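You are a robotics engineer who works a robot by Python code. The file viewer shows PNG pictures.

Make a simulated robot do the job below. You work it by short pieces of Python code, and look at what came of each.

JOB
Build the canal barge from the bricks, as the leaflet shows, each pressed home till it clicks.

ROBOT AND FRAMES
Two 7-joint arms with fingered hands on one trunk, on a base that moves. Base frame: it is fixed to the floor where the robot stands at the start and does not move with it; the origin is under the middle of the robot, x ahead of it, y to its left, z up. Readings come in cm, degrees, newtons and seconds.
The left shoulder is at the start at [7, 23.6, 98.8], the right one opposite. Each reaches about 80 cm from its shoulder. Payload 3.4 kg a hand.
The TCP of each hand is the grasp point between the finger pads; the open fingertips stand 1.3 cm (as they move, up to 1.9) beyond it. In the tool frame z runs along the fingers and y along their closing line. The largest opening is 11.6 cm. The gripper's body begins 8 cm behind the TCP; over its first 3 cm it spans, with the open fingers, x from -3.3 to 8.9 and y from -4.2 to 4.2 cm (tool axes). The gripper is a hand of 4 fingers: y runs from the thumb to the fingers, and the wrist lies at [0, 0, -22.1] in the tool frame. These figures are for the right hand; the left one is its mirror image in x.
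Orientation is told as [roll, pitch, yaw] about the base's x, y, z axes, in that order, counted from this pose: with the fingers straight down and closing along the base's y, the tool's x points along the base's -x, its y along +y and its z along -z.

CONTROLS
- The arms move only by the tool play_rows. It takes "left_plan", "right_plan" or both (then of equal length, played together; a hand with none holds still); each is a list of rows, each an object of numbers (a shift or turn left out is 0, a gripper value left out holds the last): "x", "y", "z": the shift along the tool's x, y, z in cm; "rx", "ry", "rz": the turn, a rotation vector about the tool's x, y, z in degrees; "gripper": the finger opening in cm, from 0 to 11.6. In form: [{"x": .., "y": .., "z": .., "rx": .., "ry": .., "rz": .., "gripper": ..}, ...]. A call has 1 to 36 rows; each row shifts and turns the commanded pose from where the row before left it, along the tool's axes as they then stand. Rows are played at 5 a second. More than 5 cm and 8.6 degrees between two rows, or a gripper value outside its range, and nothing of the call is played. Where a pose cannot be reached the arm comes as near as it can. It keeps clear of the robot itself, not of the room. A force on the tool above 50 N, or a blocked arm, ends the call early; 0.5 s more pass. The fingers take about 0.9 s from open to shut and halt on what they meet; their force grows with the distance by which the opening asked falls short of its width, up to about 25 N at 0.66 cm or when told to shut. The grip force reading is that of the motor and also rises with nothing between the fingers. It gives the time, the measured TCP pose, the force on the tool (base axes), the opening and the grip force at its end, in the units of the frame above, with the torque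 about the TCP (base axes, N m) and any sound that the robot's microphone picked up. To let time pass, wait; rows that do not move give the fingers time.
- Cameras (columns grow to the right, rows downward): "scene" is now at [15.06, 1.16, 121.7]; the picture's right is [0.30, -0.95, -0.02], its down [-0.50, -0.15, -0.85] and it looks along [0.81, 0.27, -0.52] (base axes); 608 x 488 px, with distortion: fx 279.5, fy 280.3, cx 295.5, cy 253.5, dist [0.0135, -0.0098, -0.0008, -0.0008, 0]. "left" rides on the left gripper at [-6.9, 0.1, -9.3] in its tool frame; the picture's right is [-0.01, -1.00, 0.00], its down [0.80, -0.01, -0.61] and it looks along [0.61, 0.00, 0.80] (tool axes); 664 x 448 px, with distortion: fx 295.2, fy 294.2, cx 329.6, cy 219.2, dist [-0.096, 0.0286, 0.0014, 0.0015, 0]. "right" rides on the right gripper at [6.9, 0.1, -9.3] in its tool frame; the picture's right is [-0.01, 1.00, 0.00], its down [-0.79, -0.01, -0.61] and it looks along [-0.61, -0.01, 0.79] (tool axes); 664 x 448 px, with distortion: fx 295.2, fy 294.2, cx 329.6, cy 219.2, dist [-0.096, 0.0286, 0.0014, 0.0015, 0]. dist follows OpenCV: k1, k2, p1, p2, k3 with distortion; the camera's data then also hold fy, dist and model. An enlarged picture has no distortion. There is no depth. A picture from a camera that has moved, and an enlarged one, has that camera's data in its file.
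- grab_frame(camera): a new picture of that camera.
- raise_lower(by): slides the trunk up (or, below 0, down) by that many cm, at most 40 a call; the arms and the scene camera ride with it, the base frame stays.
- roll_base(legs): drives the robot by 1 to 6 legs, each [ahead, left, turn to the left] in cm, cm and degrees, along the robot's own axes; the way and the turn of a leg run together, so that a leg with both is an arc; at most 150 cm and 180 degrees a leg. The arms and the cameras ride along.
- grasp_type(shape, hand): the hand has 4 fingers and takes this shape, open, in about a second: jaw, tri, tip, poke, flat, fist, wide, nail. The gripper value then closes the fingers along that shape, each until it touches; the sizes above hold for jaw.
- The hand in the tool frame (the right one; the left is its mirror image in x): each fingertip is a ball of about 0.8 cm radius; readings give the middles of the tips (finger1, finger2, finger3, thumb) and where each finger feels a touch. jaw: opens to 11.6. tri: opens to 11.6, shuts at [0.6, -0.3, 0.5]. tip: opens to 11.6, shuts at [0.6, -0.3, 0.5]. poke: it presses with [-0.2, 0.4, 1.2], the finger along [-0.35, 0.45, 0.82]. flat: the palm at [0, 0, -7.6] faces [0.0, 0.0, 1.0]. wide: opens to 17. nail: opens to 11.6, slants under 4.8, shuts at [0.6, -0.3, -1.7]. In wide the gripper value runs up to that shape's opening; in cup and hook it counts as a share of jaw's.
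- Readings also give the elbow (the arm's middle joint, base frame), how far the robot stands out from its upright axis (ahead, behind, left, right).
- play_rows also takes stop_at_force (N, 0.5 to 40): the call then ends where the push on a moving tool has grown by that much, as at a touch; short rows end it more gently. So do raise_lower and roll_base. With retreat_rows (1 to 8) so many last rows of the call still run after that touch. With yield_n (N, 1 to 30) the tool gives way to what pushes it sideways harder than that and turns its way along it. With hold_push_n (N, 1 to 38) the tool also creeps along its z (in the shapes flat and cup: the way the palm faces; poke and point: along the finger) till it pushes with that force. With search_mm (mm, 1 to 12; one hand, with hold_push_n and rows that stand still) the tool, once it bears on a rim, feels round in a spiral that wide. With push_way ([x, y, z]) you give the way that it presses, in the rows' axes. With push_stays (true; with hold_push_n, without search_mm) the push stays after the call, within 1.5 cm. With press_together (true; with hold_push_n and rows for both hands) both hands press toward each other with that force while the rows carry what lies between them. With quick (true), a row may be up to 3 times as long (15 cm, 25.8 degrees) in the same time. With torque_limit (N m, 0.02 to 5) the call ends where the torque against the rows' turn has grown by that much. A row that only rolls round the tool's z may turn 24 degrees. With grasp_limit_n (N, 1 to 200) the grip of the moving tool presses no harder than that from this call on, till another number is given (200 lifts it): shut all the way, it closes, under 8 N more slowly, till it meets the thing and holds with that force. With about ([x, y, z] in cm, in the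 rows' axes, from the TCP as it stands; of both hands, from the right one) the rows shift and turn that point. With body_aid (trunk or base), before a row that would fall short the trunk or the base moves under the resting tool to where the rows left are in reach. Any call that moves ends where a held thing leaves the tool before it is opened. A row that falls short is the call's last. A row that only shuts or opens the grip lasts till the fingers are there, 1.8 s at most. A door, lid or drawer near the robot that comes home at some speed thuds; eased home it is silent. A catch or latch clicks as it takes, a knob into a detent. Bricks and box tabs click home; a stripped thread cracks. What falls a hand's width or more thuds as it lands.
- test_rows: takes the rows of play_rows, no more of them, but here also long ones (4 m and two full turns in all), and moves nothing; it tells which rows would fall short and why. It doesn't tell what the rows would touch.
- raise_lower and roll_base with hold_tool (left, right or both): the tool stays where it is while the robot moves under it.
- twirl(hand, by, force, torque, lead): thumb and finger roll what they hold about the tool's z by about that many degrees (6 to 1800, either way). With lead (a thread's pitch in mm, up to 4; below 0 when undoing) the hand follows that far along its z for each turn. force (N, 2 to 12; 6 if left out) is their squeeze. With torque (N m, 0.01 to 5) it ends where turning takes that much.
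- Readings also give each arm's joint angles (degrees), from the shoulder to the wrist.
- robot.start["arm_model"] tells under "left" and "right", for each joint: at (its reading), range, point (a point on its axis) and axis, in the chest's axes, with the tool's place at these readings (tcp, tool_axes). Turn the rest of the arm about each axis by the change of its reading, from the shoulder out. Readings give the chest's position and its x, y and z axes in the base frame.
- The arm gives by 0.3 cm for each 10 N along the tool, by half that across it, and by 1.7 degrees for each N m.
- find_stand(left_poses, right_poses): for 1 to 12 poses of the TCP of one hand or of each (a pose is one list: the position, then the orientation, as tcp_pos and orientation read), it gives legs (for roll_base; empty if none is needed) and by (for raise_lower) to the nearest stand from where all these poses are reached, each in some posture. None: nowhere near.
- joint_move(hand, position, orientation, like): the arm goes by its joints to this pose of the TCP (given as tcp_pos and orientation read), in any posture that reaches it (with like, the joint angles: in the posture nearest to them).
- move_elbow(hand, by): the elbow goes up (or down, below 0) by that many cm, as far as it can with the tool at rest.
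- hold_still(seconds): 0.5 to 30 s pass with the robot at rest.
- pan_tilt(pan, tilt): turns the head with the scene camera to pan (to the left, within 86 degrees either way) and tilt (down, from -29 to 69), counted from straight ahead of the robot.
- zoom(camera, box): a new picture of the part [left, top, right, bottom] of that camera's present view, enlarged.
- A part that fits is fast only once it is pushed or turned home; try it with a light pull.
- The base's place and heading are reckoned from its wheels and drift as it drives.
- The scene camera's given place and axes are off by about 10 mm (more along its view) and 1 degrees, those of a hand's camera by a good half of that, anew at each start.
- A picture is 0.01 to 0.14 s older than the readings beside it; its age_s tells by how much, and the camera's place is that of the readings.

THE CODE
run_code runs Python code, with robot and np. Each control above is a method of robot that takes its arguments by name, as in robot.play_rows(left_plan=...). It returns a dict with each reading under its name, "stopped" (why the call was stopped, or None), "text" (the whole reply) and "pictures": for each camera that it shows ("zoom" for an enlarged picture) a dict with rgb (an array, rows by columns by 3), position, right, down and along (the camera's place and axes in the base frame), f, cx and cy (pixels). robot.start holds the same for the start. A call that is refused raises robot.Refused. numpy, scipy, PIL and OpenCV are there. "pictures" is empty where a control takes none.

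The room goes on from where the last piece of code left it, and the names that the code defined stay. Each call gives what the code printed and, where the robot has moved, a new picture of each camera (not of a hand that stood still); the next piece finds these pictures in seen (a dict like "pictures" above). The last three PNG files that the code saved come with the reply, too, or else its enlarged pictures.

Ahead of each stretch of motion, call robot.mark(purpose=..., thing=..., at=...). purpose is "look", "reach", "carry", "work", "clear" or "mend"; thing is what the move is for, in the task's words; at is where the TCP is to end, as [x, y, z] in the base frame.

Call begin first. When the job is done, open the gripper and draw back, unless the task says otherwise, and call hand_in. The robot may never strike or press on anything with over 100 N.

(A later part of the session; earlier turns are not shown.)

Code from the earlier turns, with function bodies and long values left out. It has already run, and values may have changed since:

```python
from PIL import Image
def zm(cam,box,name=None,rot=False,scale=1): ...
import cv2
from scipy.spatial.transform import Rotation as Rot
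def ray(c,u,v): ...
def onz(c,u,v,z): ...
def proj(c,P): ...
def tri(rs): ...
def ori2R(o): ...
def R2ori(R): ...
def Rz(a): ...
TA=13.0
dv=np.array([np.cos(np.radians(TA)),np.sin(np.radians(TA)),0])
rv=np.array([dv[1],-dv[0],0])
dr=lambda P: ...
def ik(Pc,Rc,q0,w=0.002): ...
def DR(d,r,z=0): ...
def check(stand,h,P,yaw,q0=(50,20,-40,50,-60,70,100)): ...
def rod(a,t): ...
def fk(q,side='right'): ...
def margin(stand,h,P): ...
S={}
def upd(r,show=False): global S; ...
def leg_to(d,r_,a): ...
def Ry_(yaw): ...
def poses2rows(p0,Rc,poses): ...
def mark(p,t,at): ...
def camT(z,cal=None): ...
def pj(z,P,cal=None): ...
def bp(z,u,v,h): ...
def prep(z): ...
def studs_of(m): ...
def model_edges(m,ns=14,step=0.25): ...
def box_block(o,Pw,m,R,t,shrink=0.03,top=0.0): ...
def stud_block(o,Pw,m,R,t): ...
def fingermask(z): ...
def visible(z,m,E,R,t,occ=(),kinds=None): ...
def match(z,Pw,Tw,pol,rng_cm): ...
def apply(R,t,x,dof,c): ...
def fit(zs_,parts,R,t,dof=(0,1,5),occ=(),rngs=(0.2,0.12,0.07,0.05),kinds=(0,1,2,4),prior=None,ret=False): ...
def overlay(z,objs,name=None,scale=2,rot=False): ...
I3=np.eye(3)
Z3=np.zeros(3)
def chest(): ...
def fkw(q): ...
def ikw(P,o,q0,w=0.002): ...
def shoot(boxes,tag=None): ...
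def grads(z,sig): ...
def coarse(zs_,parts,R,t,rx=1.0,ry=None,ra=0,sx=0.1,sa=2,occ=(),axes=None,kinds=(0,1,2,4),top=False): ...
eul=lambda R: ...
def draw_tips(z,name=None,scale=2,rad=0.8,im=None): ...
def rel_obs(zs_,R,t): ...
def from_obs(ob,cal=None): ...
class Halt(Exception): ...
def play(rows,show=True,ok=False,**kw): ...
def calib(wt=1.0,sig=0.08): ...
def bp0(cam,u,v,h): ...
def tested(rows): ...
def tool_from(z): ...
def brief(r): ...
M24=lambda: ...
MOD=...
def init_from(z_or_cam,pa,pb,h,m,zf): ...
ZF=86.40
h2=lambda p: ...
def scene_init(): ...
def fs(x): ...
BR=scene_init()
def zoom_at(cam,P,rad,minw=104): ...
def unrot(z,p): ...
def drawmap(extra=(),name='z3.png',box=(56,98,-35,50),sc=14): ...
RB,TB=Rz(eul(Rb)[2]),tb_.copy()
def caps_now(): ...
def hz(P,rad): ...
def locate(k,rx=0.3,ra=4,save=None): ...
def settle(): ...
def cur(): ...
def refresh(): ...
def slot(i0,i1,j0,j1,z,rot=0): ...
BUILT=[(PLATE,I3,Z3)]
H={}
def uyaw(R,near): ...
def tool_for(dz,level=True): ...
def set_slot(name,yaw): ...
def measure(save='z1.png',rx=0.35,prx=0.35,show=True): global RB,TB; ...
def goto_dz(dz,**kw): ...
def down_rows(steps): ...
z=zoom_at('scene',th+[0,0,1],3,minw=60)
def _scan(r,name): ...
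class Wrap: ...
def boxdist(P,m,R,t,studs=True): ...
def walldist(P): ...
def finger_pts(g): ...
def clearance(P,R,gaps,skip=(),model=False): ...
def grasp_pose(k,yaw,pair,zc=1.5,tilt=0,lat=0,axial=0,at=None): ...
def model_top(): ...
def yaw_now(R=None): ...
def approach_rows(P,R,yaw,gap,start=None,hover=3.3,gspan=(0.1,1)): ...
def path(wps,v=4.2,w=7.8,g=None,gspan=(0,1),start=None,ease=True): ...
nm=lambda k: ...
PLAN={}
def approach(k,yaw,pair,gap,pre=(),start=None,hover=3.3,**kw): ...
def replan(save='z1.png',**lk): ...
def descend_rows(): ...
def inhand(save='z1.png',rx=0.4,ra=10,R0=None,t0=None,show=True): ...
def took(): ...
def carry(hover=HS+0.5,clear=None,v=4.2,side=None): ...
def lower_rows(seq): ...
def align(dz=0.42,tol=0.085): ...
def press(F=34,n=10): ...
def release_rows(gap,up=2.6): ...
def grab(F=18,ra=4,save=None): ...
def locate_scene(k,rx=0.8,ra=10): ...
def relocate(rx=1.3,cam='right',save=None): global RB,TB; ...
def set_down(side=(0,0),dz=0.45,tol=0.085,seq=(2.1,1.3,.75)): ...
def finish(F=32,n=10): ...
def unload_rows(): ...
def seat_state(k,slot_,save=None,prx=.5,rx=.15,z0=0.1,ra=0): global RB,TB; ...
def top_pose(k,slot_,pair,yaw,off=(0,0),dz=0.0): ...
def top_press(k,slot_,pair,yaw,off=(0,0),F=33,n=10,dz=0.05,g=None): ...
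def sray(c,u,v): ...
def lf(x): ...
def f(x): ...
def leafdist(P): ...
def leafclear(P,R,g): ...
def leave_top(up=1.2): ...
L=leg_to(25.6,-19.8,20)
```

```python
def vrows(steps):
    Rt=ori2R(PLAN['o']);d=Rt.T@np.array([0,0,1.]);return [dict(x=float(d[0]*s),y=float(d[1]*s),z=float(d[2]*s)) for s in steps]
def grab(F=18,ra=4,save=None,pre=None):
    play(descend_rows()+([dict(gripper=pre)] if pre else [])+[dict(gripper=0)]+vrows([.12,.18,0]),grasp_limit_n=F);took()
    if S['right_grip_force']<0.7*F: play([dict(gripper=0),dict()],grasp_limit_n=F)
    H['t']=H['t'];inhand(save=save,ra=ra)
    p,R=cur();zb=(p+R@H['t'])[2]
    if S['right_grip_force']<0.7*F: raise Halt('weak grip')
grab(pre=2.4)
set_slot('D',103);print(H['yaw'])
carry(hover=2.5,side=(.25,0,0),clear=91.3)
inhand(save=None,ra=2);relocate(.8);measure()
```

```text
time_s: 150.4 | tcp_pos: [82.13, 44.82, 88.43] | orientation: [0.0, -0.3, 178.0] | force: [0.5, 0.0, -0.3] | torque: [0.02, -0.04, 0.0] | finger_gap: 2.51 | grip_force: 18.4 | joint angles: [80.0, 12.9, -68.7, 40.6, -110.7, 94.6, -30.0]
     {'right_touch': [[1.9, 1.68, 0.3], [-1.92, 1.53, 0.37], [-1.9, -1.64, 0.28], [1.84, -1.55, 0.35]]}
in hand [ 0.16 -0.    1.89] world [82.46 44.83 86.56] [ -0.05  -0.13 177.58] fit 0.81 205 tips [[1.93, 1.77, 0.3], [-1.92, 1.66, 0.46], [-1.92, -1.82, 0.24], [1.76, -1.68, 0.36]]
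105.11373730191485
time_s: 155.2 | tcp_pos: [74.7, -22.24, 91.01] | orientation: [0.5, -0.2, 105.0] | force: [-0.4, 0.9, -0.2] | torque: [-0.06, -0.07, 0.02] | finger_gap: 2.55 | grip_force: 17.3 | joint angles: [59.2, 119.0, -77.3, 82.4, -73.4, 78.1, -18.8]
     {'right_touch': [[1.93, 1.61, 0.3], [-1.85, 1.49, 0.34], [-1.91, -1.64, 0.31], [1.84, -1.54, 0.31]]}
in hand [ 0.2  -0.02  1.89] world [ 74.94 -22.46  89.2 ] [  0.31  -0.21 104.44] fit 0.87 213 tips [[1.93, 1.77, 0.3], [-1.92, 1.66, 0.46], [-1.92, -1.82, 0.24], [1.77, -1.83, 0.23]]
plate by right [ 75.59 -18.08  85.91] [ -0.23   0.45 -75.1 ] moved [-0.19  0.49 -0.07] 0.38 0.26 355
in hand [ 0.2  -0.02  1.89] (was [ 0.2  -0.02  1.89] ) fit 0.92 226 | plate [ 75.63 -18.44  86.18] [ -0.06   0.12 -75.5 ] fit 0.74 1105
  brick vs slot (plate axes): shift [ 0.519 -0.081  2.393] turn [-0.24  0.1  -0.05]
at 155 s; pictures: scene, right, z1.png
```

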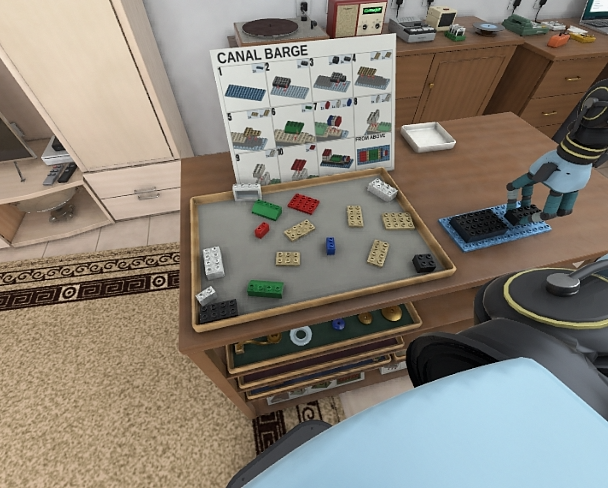

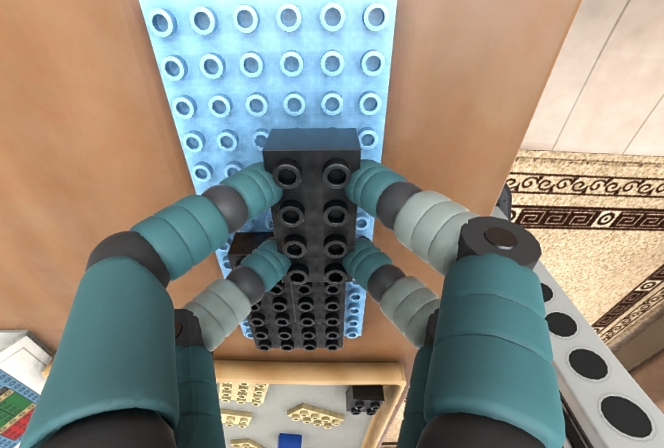

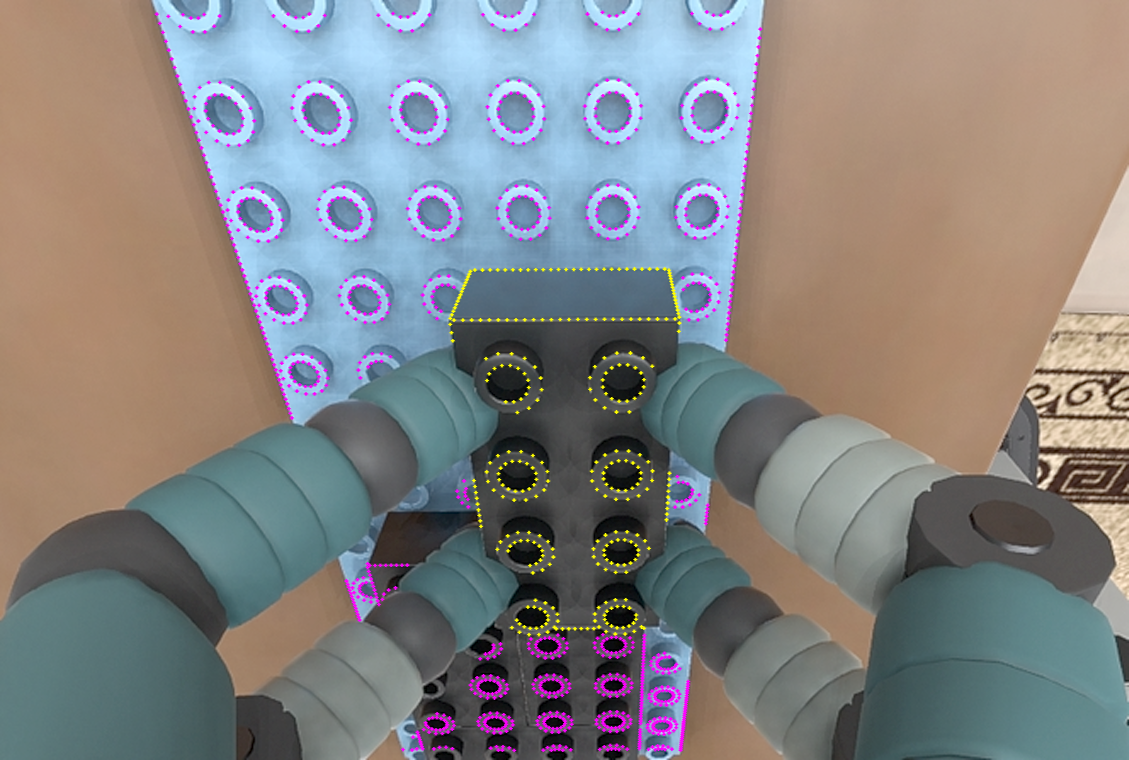

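```python
def relocate(rx=1.3,cam='right',save=None):
    global RB,TB
    oc=[]
    if H: p,R=cur();oc=[(MOD[H['k']],R@H['R'],p+R@H['t'])]
    z=zoom_at('scene',TB+[0,0,1],13) if cam=='scene' else hz(TB+RB@H['slot'][1],8.0)
    R0_=Rz(eul(RB)[2]);best=None
    for zz in ([85.98] if cam=='scene' else [86.05,85.9,86.2]):
        Rm,tm,s2=coarse([z],BUILT,R0_,np.r_[TB[:2],zz],rx,ra=2,sa=1,sx=0.08,occ=oc)
        Rm,tm,i2=fit([z],BUILT,Rm,tm,dof=(0,1,5) if cam=='scene' else range(6),occ=oc,rngs=(0.15,0.1,0.07),kinds=(0,1))
        if best is None or i2['inl']>best[3]['inl']: best=(Rm,tm,s2,i2)
        if i2['inl']>.6: break
    Rm,tm,s2,i2=best
    print('plate by',cam,tm.round(2),eul(Rm),'moved',(tm-TB).round(2),s2,i2['inl'],i2['n'])
    if save: overlay(z,[(mm,Rm@Rl_,tm+Rm@tl_) for mm,Rl_,tl_ in BUILT],save,scale=1.7)
    if i2['inl']>.33: RB,TB=Rm,tm
set_down((.2,0));finish()
```

```text
in hand [ 0.19 -0.02  1.9 ] (was [ 0.2  -0.02  1.89] ) fit 0.88 218 | plate [ 75.64 -18.43  86.28] [ -0.01   0.05 -75.46] fit 0.66 1258
  brick vs slot (plate axes): shift [-0.005 -0.087  0.441] turn [ 0.14  0.08 -0.01]
in hand [ 0.19 -0.01  1.91] (was [ 0.19 -0.02  1.9 ] ) fit 0.91 225 | plate [ 75.56 -18.31  86.14] [ -0.57   1.18 -75.39] fit 0.32 716
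  brick vs slot (plate axes): shift [-0.038  0.003  0.156] turn [ 0.58 -1.34 -0.03]
Traceback (most recent call last):
  File "code78", line 17, in <module>
    set_down((.2,0));finish()
    ~~~~~~~~^^^^^^^^
  File "code69", line 7, in set_down
    if np.abs(e[:2]).max()>tol or abs(er[2])>1.0: align(dz,tol)
                                                  ~~~~~^^^^^^^^
  File "code60", line 4, in align
    goto_dz(dz,show=False);e,er=measure(None,rx=.12,prx=.25)
                                ~~~~~~~^^^^^^^^^^^^^^^^^^^^^
  File "code47", line 58, in measure
    if i1['inl']<0.4 or i2['inl']<0.4: raise Halt('poor fit')
                                       ^^^^^^^^^^^^^^^^^^^^^^
Halt: poor fit
at 158 s; pictures: scene, right, 451_zoom.png, 456_zoom.png, 457_zoom.png
```

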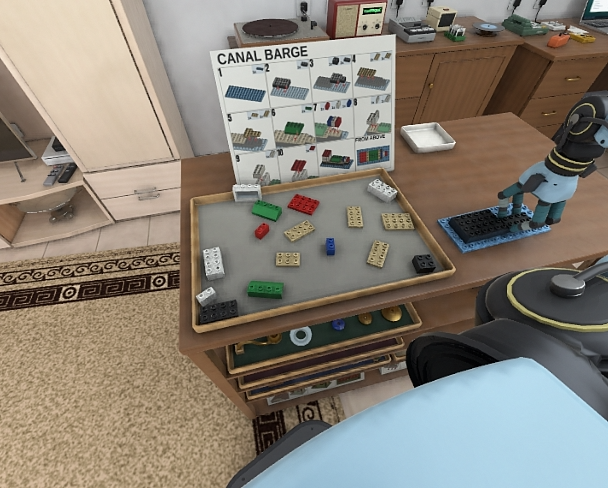

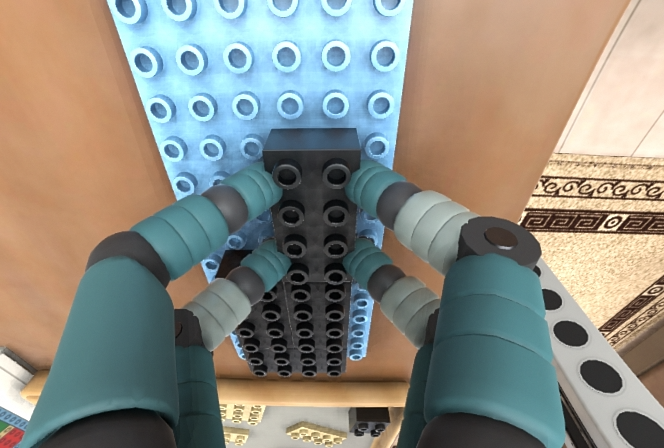

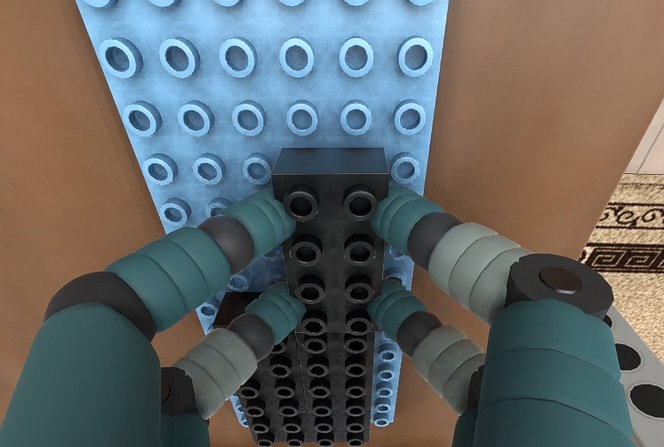

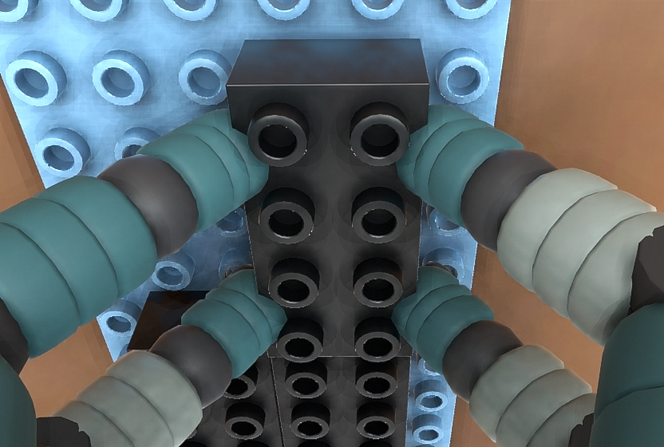

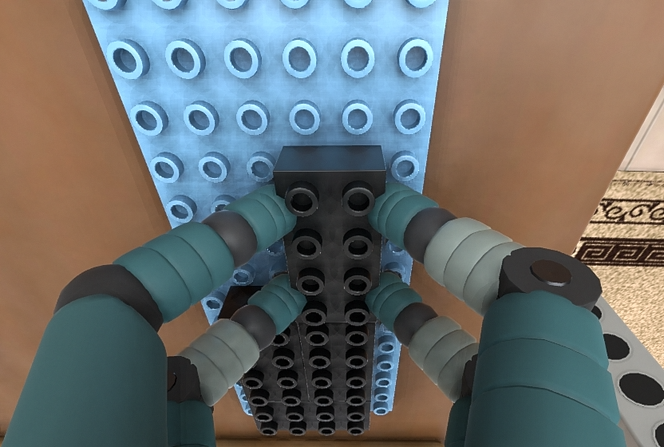

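```python
def fit_model(z2,zs_,oc,prx,extra=()):
    best=None;R0_=Rz(eul(RB)[2])
    for dz,ra in [(0,0),(-.17,1),(.17,1),(-.34,1),(.34,1)]:
        Rm,tm,s2=coarse([z2],BUILT+list(extra),R0_,np.r_[TB[:2],(TB[2]+86.05)/2+dz],prx+(.15 if ra else 0),ra=ra,sa=1,sx=0.06,occ=oc if not extra else ())
        oc2=list(oc)+[(m,Rm@Rl,tm+Rm@tl) for m,Rl,tl in extra]
        Rm,tm,i2=fit(zs_,BUILT,Rm,tm,dof=range(6),occ=oc2,rngs=(0.15,0.1,0.07,0.05),kinds=(0,1))
        if best is None or i2['inl']>best[2]['inl']: best=(Rm,tm,i2)
        if i2['inl']>.6: break
    return best
def measure(save='z1.png',rx=0.35,prx=0.35,show=True):
    global RB,TB
    settle();p,R=cur();m=MOD[H['k']];Rh,th=R@H['R'],p+R@H['t'];P_=[(m,I3,Z3)]
    z1=hz(th+[0,0,m['h']*.7],max(m['n'])*.8+1.0);z2=hz(TB+RB@H['slot'][1],8.0)
    Rh,th,s1=coarse([z1],P_,Rh,th,rx,ra=2,sa=1,sx=0.05)
    Rh,th,i1=fit([z1],P_,Rh,th,dof=range(6),rngs=(0.15,0.1,0.07,0.05))
    Rm,tm,i2=fit_model(z2,[z2,z1],[(m,Rh,th)],prx)
    Rl,tl=H['slot'];e=Rm.T@(th-tm)-tl;er=Rot.from_matrix(Rm.T@Rh@Rl.T).as_rotvec(degrees=True)
    print('in hand',(R.T@(th-p)).round(2),'fit',i1['inl'],i1['n'],'| plate',tm.round(2),eul(Rm),'fit',i2['inl'],i2['n'])
    print('  brick vs slot: shift',e.round(3),'turn',er.round(2))
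    if save or i1['inl']<0.4 or i2['inl']<0.4:
        if H['k'][0]=='k': z2['gam']=0.7
        overlay(z2,[(dict(m,col=(255,255,0)),Rh,th)]+[(mm,Rm@Rl_,tm+Rm@tl_) for mm,Rl_,tl_ in BUILT],save or 'z1.png',scale=1.7)
    if i1['inl']<0.4 or i2['inl']<0.4: raise Halt('poor fit')
    H['R'],H['t']=R.T@Rh,R.T@(th-p);RB,TB=Rm,tm;return e,er
def seat_state(k,slot_,save=None,prx=.5,rx=.15,z0=0.1,ra=0):
    global RB,TB
    settle();m=MOD[k];Rl,tl=slot_;C=TB+RB@tl;z2=hz(C,8.0);z1=hz(C+[0,0,m['h']*.7],max(m['n'])*.8+1.3)
    Rm,tm,i2=fit_model(z2,[z2,z1],[],prx,extra=[(m,Rl,tl+[0,0,z0])]);best=None
    for dz in(0,.15,-.15):
        Rh,th,s1=coarse([z1],[(m,I3,Z3)],Rm@Rl,tm+Rm@(tl+[0,0,z0+dz]),rx,sx=.05,ra=ra,sa=1.5)
        Rh,th,i1=fit([z1],[(m,I3,Z3)],Rh,th,dof=range(6),rngs=(0.15,0.1,0.07,0.05))
        if best is None or i1['inl']>best[2]['inl']: best=(Rh,th,i1)
        if i1['inl']>.72: break
    Rh,th,i1=best
    e=Rm.T@(th-tm)-tl;er=Rot.from_matrix(Rm.T@Rh@Rl.T).as_rotvec(degrees=True)
    print('plate',tm.round(2),eul(Rm),i2['inl'],i2['n'],'| brick vs slot',e.round(3),er.round(2),i1['inl'],i1['n'])
    if save:
        z2['gam']=0.75;overlay(z2,[(dict(m,col=(255,255,0)),Rh,th)]+[(mm,Rm@Rl_,tm+Rm@tl_) for mm,Rl_,tl_ in BUILT],save,scale=1.7)
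    if i2['inl']>.4: RB,TB=Rm,tm
    else: raise Halt('poor fit')
    return e,er
e,er=measure(None,rx=.12,prx=.3)
if np.abs(e[:2]).max()>.1: align()
finish()
```

```text
in hand [ 0.19 -0.01  1.91] fit 0.91 226 | plate [ 75.58 -18.33  85.97] [ -0.02  -0.12 -75.45] fit 0.61 1296
  brick vs slot: shift [-0.04   0.001  0.263] turn [ 0.05 -0.06  0.03]
time_s: 160.5 | tcp_pos: [74.7, -21.51, 88.38] | orientation: [-0.5, 0.3, 104.9] | force: [2.9, -4.2, 31.2] | torque: [0.06, 0.03, 0.0] | finger_gap: 2.6 | grip_force: 18.0 | joint angles: [61.3, 117.8, -83.0, 83.8, -74.5, 72.8, -17.4]
     {'right_mean force': [2.16, -3.23, 21.09], 'right_touch': [[1.87, 1.52, 0.36], [-1.9, 1.46, 0.23], [-1.86, -1.69, 0.24], [1.86, -1.57, 0.26]], 'heard': 'click'}
   tips [[1.95, 1.72, 0.31], [-1.9, 1.63, 0.29], [-1.92, -1.82, 0.24], [1.77, -1.83, 0.23]]
in hand [ 0.2  -0.04  1.76] world [ 74.81 -21.79  86.62] [ -0.12  -0.15 104.54] fit 0.9 224 tips [[1.95, 1.72, 0.31], [-1.9, 1.63, 0.29], [-1.92, -1.82, 0.24], [1.77, -1.83, 0.23]]
in hand [ 0.2  -0.03  1.76] fit 0.92 233 | plate [ 75.56 -18.34  86.01] [  0.06  -0.   -75.42] fit 0.62 1302
  brick vs slot: shift [-0.041  0.    -0.029] turn [-0.01  0.17  0.  ]
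HEARD click
at 161 s; pictures: scene, right, left, z1.png
```

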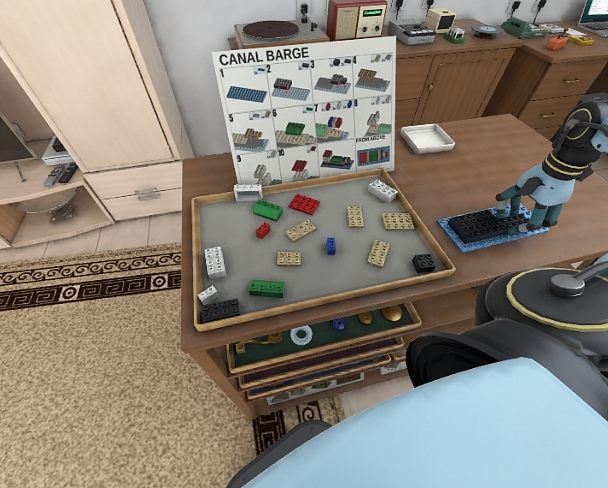

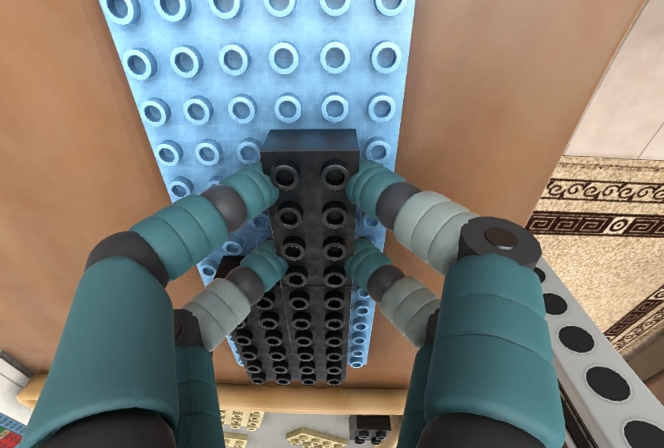

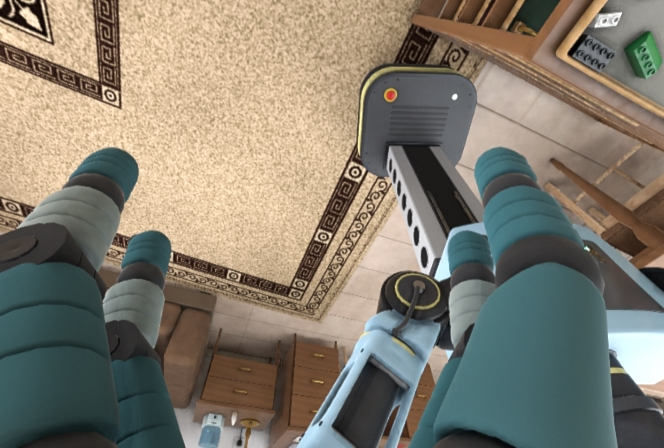

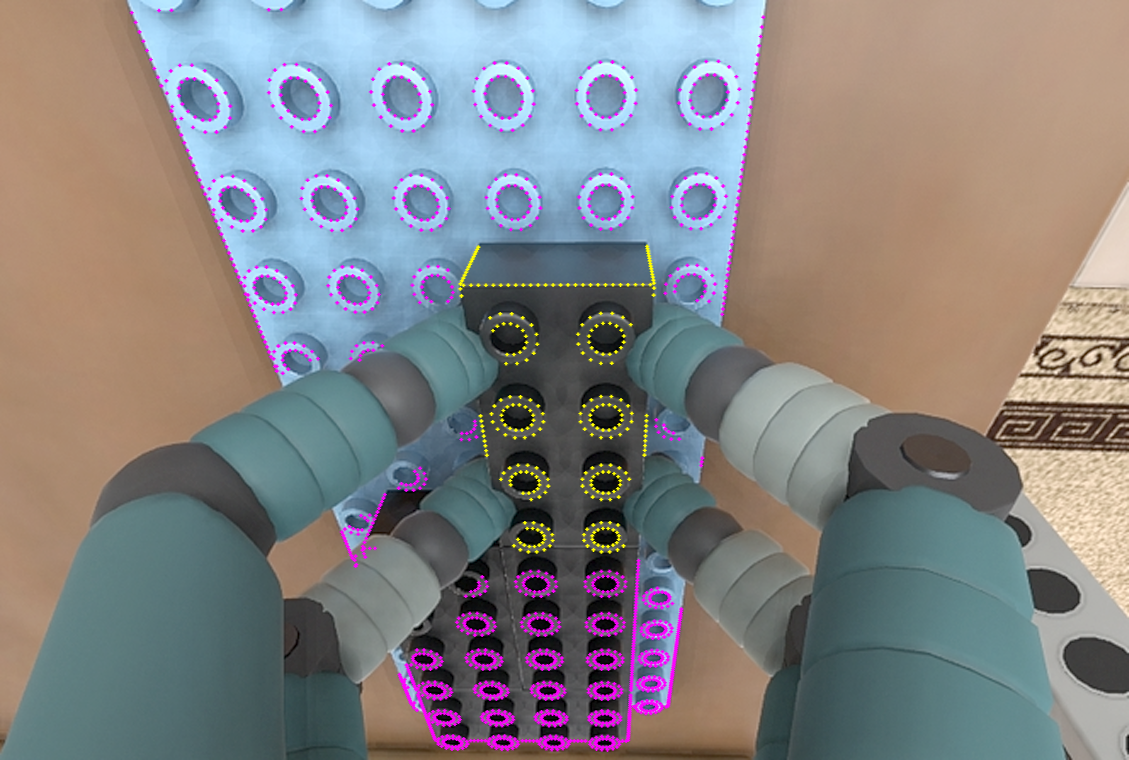

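```python
release_rows(4.2)
R,c=BR['k3'];y=eul(R)[2]+270;print(y)
approach('k3',y,1,7.8,zc=1.7,axial=0.7,hover=3.0)
settle();locate('w12');locate('g2');replan()
z=hz(BR['k3'][1]-rv*3.3+[0,0,1.6],2.6);Image.fromarray(z['rgb']).resize((1328,896),Image.LANCZOS).save('z2.png');zk=z
```

```text
built D 4
time_s: 162.9 | tcp_pos: [74.96, -21.63, 90.72] | orientation: [0.0, 0.1, 105.0] | force: [-0.4, -0.1, 0.6] | torque: [-0.02, -0.02, 0.0] | finger_gap: 4.37 | grip_force: 0.1 | joint angles: [60.3, 119.1, -78.4, 84.2, -74.3, 76.9, -17.3]
192.7
time_s: 167.9 | tcp_pos: [53.2, 38.99, 91.43] | orientation: [0.3, 0.2, -167.4] | force: [0.7, 0.2, 0.6] | torque: [-0.01, 0.0, 0.03] | finger_gap: 7.93 | grip_force: 0.1 | joint angles: [78.1, 31.5, -77.6, 121.2, -95.8, 100.7, 18.2]
located w12 [58.556 43.068 86.4  ] -51.38 moved [ 0.23 -0.08  0.  ] 0.93 0.5 82
located g2 [60.148 32.097 86.4  ] 84.07 moved [ 0.19 -0.19  0.  ] 0.56 0.3 94
Traceback (most recent call last):
  File "code80", line 5, in <module>
    settle();locate('w12');locate('g2');replan()
                           ~~~~~~^^^^^^
  File "code42", line 20, in locate
    if info['inl']<0.45: raise Halt('poor fit')
                         ^^^^^^^^^^^^^^^^^^^^^^
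Halt: poor fit
at 168 s; pictures: scene, right, left, 484_zoom.png, 485_zoom.png
```

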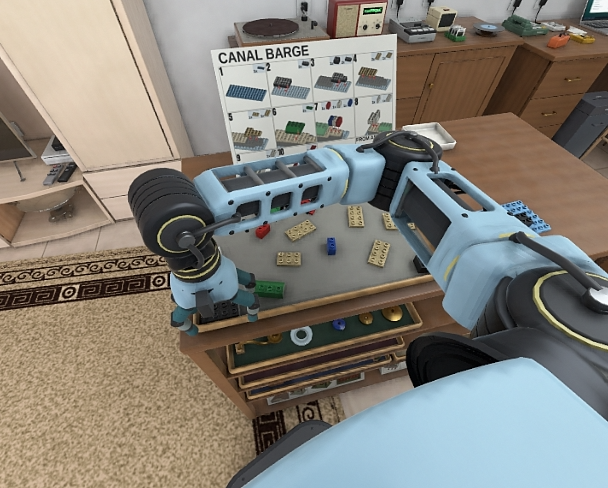

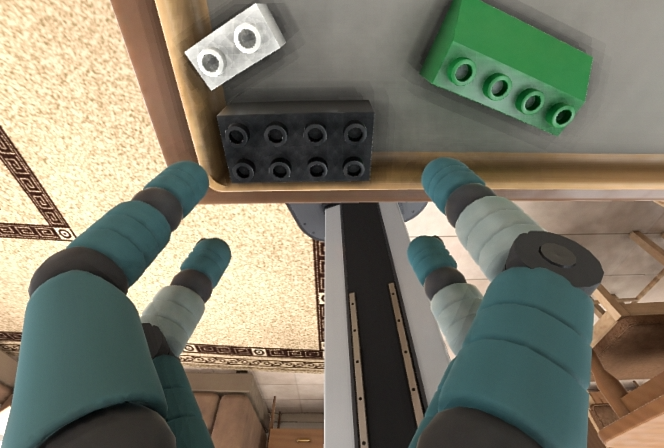

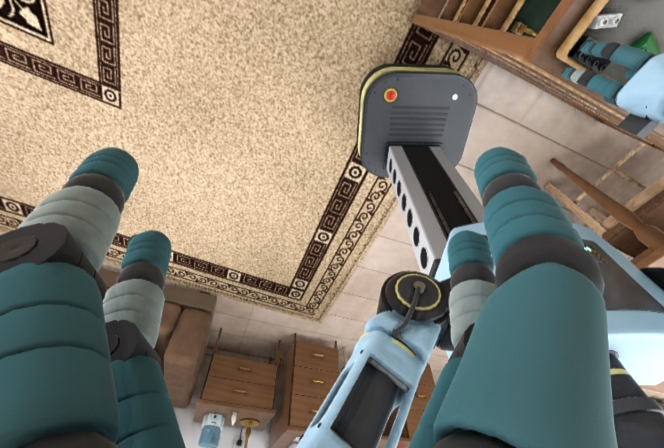

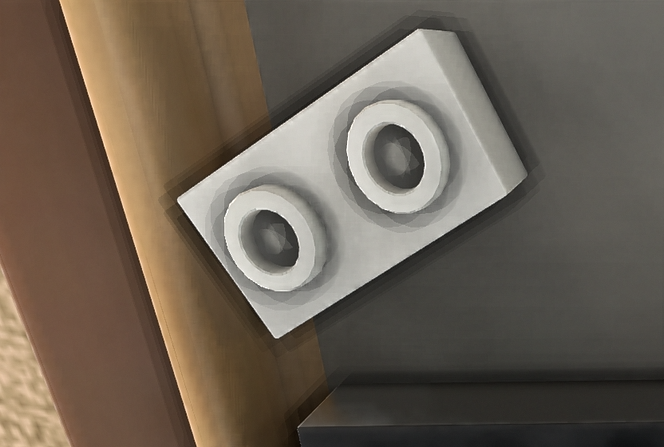

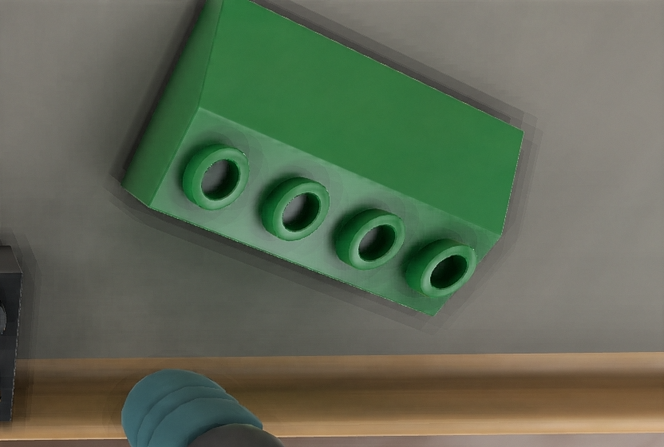

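```python
def locate(k,rx=0.45,ra=4,save=None,strict=True):
    R,c=BR[k];m=MOD[k];P_=[(m,I3,Z3)];oc=[(MOD[j],)+BR[j] for j in BR if j!=k and np.linalg.norm(BR[j][1]-c)<9]
    z=hz(c+[0,0,m['h']*.8],max(m['n'])*.8+.9);best=None
    for dz in(0,-.2,.2):
        Ra,c2,s_=coarse([z],P_,R,np.r_[c[:2],ZF+dz],rx,ra=ra,occ=oc,sx=0.07)
        Ra,c2,info=fit([z],P_,Ra,c2,dof=(0,1,2,5),occ=oc,rngs=(0.15,0.1,0.07,0.05))
        if best is None or info['inl']>best[2]['inl']: best=(Ra,c2,info)
        if info['inl']>.7: break
    R,c2,info=best
    print('located',k,c2,round(eul(R)[2],2),'moved',(c2-c).round(2),info['inl'],info['n'])
    if save:
        if k[0]=='k': z['gam']=0.6
        overlay(z,[(m,R,c2)],save,scale=1.5)
    if info['inl']<0.45:
        if strict: raise Halt('poor fit')
    else: BR[k]=(R,c2)
    return R,c2
replan()
R,c=BR['k3'];print(dr(c))
z=hz(c-rv*3.3+[0,0,1.6],2.6);im=cv2.resize(z['rgb'],None,fx=2,fy=2,interpolation=cv2.INTER_CUBIC)
dzc=c[2]-ZF
for rr,col in [(-30.9,(255,0,0)),(-31.45,(0,0,255))]:
    for u,v_ in pj(z,np.array([DR(d_,rr,88.05+dzc) for d_ in np.arange(60,66,.15)])): cv2.circle(im,(int(u*2),int(v_*2)),2,col,-1)
for dd,col in [(60.75,(255,0,0)),(60.2,(0,0,255))]:
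    for u,v_ in pj(z,np.array([DR(dd,r_,88.05+dzc) for r_ in np.arange(-31,-24,.15)])): cv2.circle(im,(int(u*2),int(v_*2)),2,col,-1)
Image.fromarray(im).save('z2.png')
```

```text
located k3 [55.178 40.108 86.572] -77.36 moved [ 0.26 -0.1   0.17] 0.84 269
clearance {'wall': -0.48, 'k3': 0.03, 'g2': 1.68, 'w12': 1.88}
(62.8, -26.7)
at 168 s; pictures: z1.png, z2.png
```

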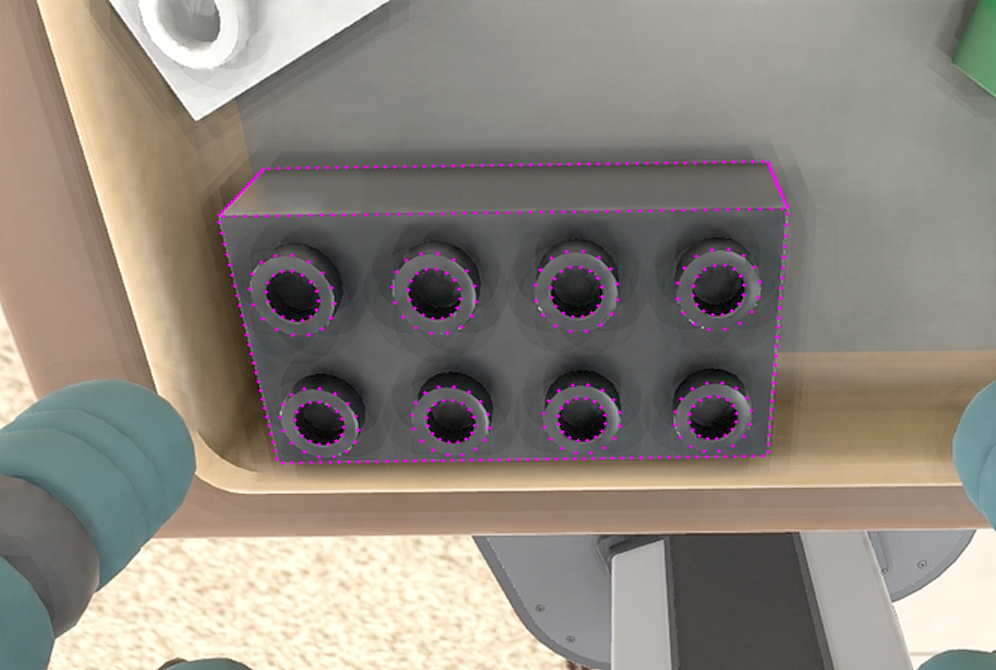

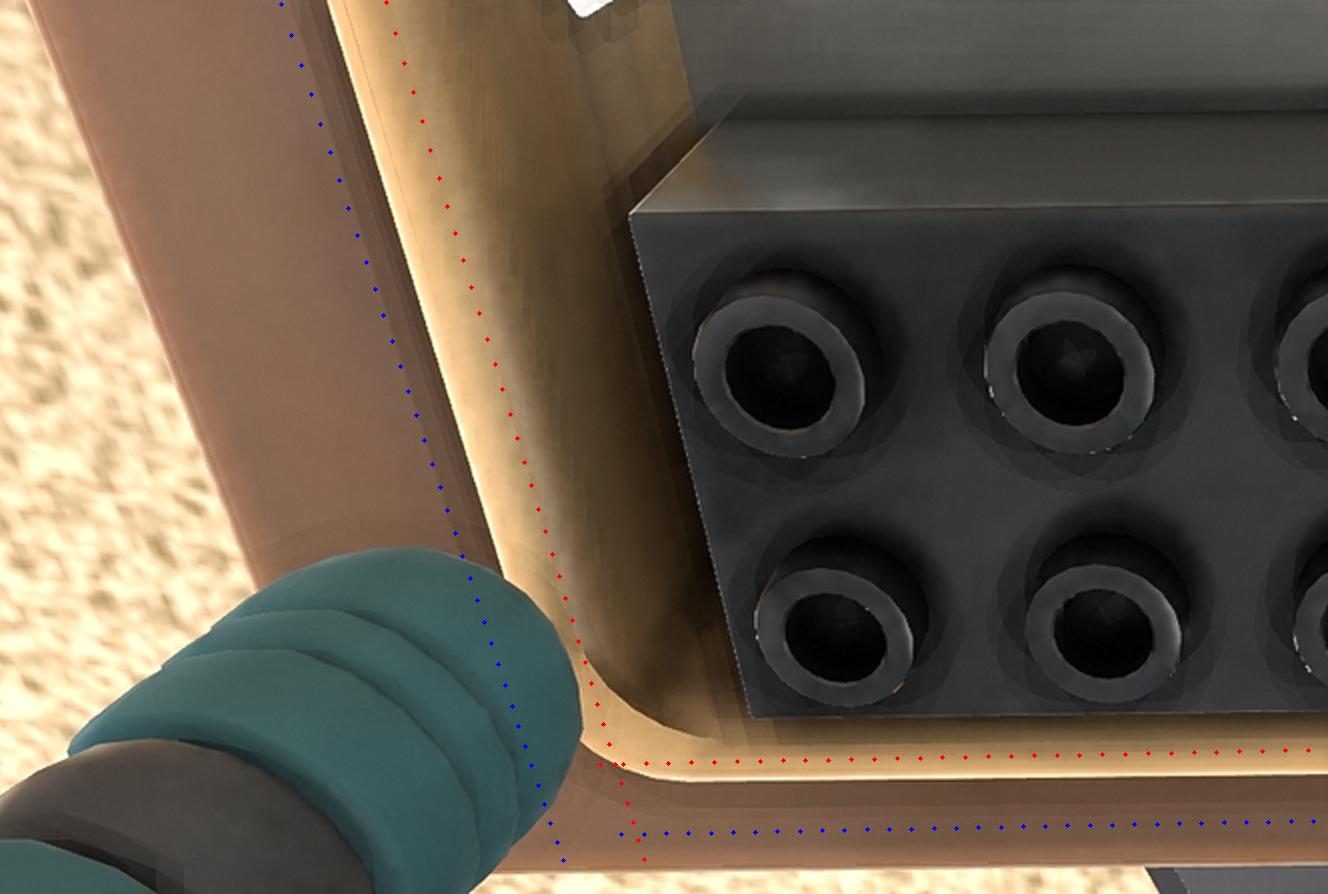

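```python
R,c=BR['k3'];Rt=ori2R(PLAN['o']);th_=np.array(S['right_fingertips'][3]);print(th_)
ey=Rt[:,1];end=c-ey*3.17
def thumb_at(s,h): return end-ey*s+np.array([0,0,h])+dv*0.1-Rt@np.array([1.9,th_[1],.48])
p,Rc=cur();mark('work','black 2x4 brick',thumb_at(-1.6,1.8))
pts=[(0.8,3.7),(0.8,2.9),(0.75,2.62),(0.3,2.45),(-0.2,2.15),(-0.7,1.9),(-1.2,1.8),(-1.6,1.8)]
for s_,h_ in pts[2:]: print(s_,h_,{k:v for k,v in clearance(thumb_at(s_,h_),Rt,[7.9]).items() if k!='k3'})
play(poses2rows(p,Rc,[(thumb_at(*q),Rt,None) for q in pts]),stop_at_force=5)
BR['k3']=(R,c+ey*2.2);settle();locate('k3',rx=.8,ra=10,save='z1.png')
```

```text
[ 1.82 -4.69  0.58]
0.75 2.62 {'wall': 0.37, 'g2': 1.71, 'w12': 1.92}
0.3 2.45 {'wall': 0.4, 'g2': 1.51, 'w12': 1.78}
-0.2 2.15 {'wall': 0.48, 'g2': 1.29, 'w12': 1.7}
-0.7 1.9 {'wall': 0.38, 'g2': 1.09, 'w12': 1.76}
-1.2 1.8 {'wall': 0.35, 'g2': 0.93, 'w12': 1.94}
-1.6 1.8 {'wall': 0.35, 'g2': 0.8, 'w12': 2.11}
stopped: stopped in row 8 (right hand): the force on the tool changed by as much as was asked; the commanded pose now lies on the row's line, as far along as the tool got | time_s: 170.4 | tcp_pos: [53.61, 37.61, 89.02] | orientation: [-1.2, 0.1, -167.3] | force: [0.0, 0.4, 5.6] | torque: [0.24, -0.05, 0.04] | finger_gap: 7.81 | grip_force: 0.1 | joint angles: [75.0, 36.3, -79.1, 124.6, -99.6, 97.1, 16.6]
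     {'right_touch': [None, None, None, [1.89, -4.84, 0.74]]}
Traceback (most recent call last):
  File "code82", line 8, in <module>
    play(poses2rows(p,Rc,[(thumb_at(*q),Rt,None) for q in pts]),stop_at_force=5)
    ~~~~^^^^^^^^^^^^^^^^^^^^^^^^^^^^^^^^^^^^^^^^^^^^^^^^^^^^^^^^^^^^^^^^^^^^^^^^
  File "code28", line 9, in play
    if short or (r['stopped'] and (not ok or 'left the tool' in r['stopped'])): raise Halt(str(r['stopped']))
                                                                                ^^^^^^^^^^^^^^^^^^^^^^^^^^^^^
Halt: stopped in row 8 (right hand): the force on the tool changed by as much as was asked; the commanded pose now lies on the row's line, as far along as the tool got
at 170 s; pictures: scene, right
```

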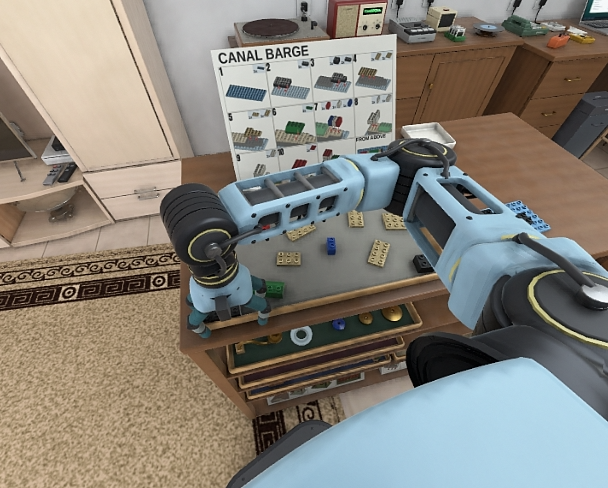

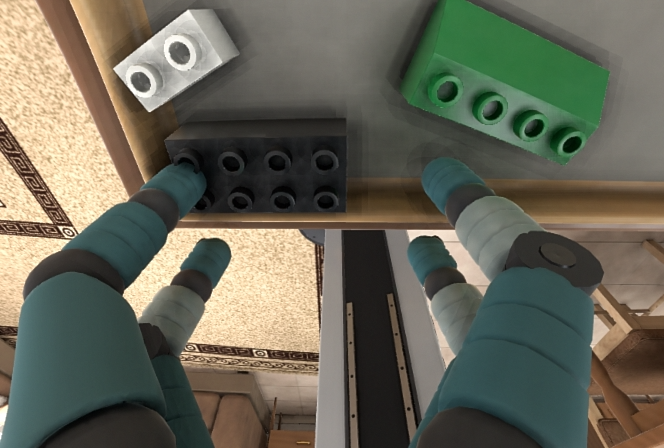

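```python
settle();c_old=c.copy();BR['k3']=(R,c_old+ey*0.8)
R3_,c3=locate('k3',rx=1.0,ra=6,save='z1.png');p,Rc=cur()
T=p+Rc@np.array(S['right_fingertips'][3]);print('moved',(c3-c_old)@ey,'thumb in brick frame',R3_.T@(T-c3),'touch',R3_.T@(p+Rc@np.array([1.89,-4.84,.74])-c3),S['right_fingertips'])
z=hz(T,2.2);im=(255*(z['rgb']/255.)**.65).astype(np.uint8);draw_tips(z,'z2.png',im=cv2.resize(im,None,fx=2,fy=2,interpolation=cv2.INTER_CUBIC));
```

```text
located k3 [55.246 40.01  86.497] -76.99 moved [-0.11  0.68 -0.08] 0.82 223
moved 0.11060304293723422 thumb in brick frame [-2.777 -0.018  2.201] touch [-2.863 -0.057  1.923] [[1.92, 4.6, 0.46], [-1.93, 4.71, 0.52], [-1.89, -4.7, 0.49], [1.93, -4.76, 0.46]]
at 170 s; pictures: z1.png, z2.png
```

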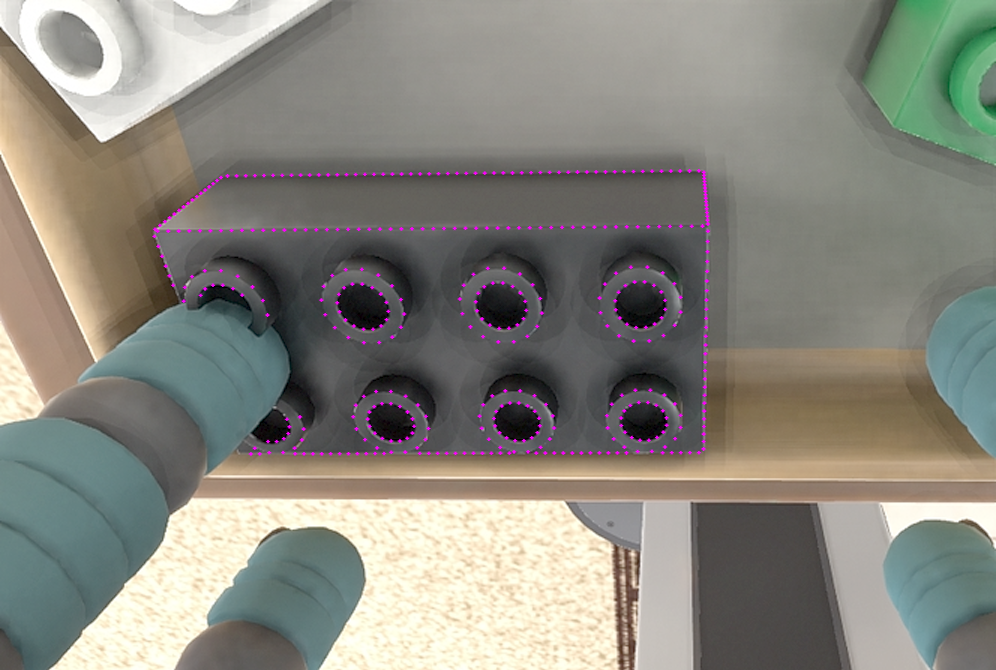

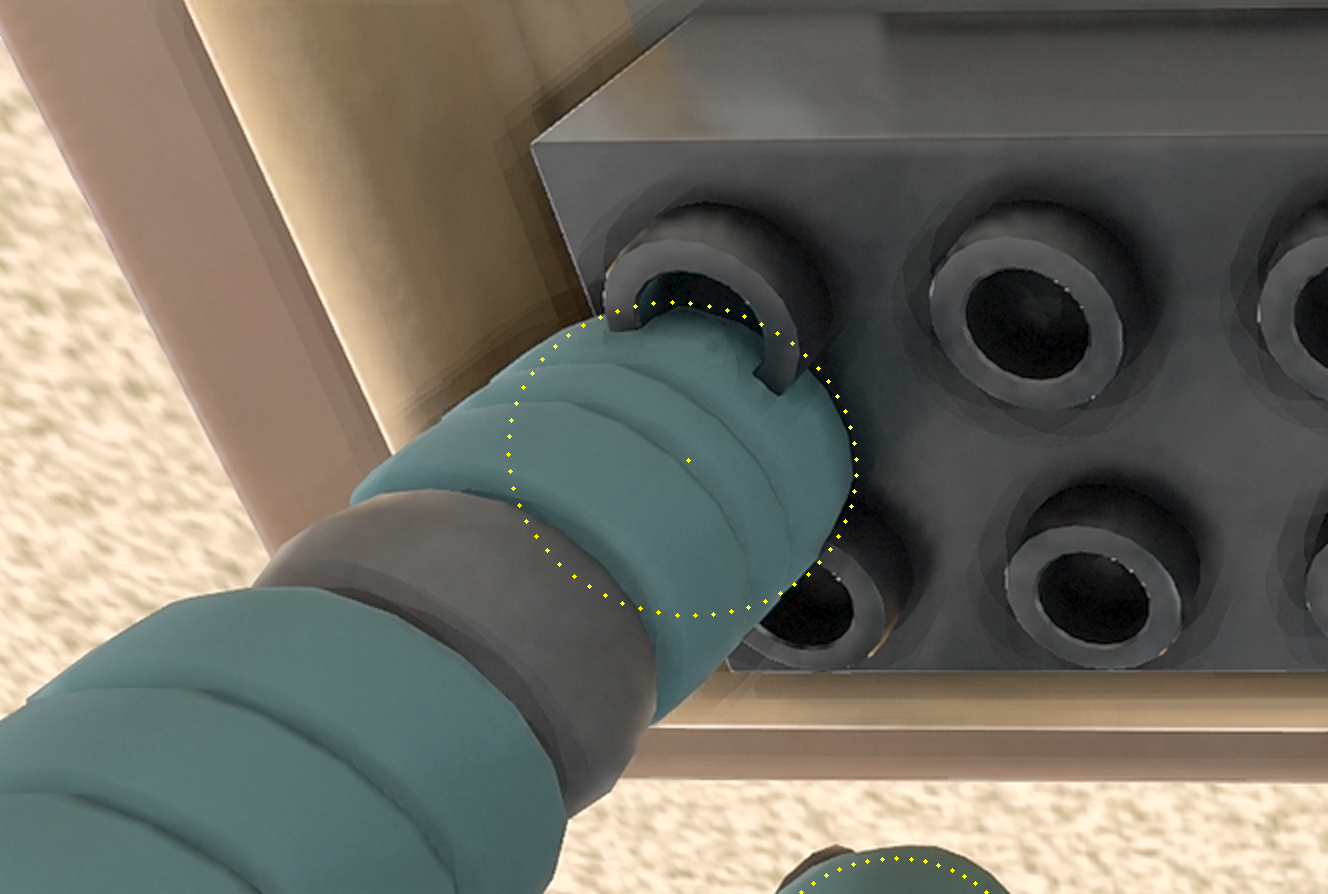

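```python
mark('work','black 2x4 brick',p+ey*2.4)
d_=Rc.T@ey
play([dict(z=-0.08)]+[dict(x=float(d_[0]*s_),y=float(d_[1]*s_),z=float(d_[2]*s_)) for s_ in(.2,.4,.5,.5,.5,.3)],hold_push_n=2.5)
settle();BR['k3']=(R3_,c3+ey*1.8)
R4_,c4=locate('k3',rx=1.0,ra=10,save='z1.png',strict=False);p,Rc=cur()
T=p+Rc@np.array(S['right_fingertips'][3]);print('moved',(c4-c3)@ey,'thumb in brick frame',R4_.T@(T-c4));locate('w12',strict=False)
```

```text
time_s: 172.3 | tcp_pos: [54.2, 35.18, 89.13] | orientation: [-0.5, 0.0, -167.1] | force: [0.6, 0.6, 2.8] | torque: [0.11, -0.05, 0.0] | finger_gap: 7.9 | grip_force: 0.0 | joint angles: [74.6, 41.1, -78.5, 128.3, -98.6, 97.5, 15.6]
located k3 [55.603 37.953 86.541] -76.94 moved [-0.04 -0.3   0.04] 0.81 226
moved 2.085709547590349 thumb in brick frame [-2.626 -0.017  2.262]
located w12 [58.46  43.234 86.601] -50.9 moved [-0.1   0.17  0.2 ] 0.82 95
at 172 s; pictures: scene, right, z1.png
```

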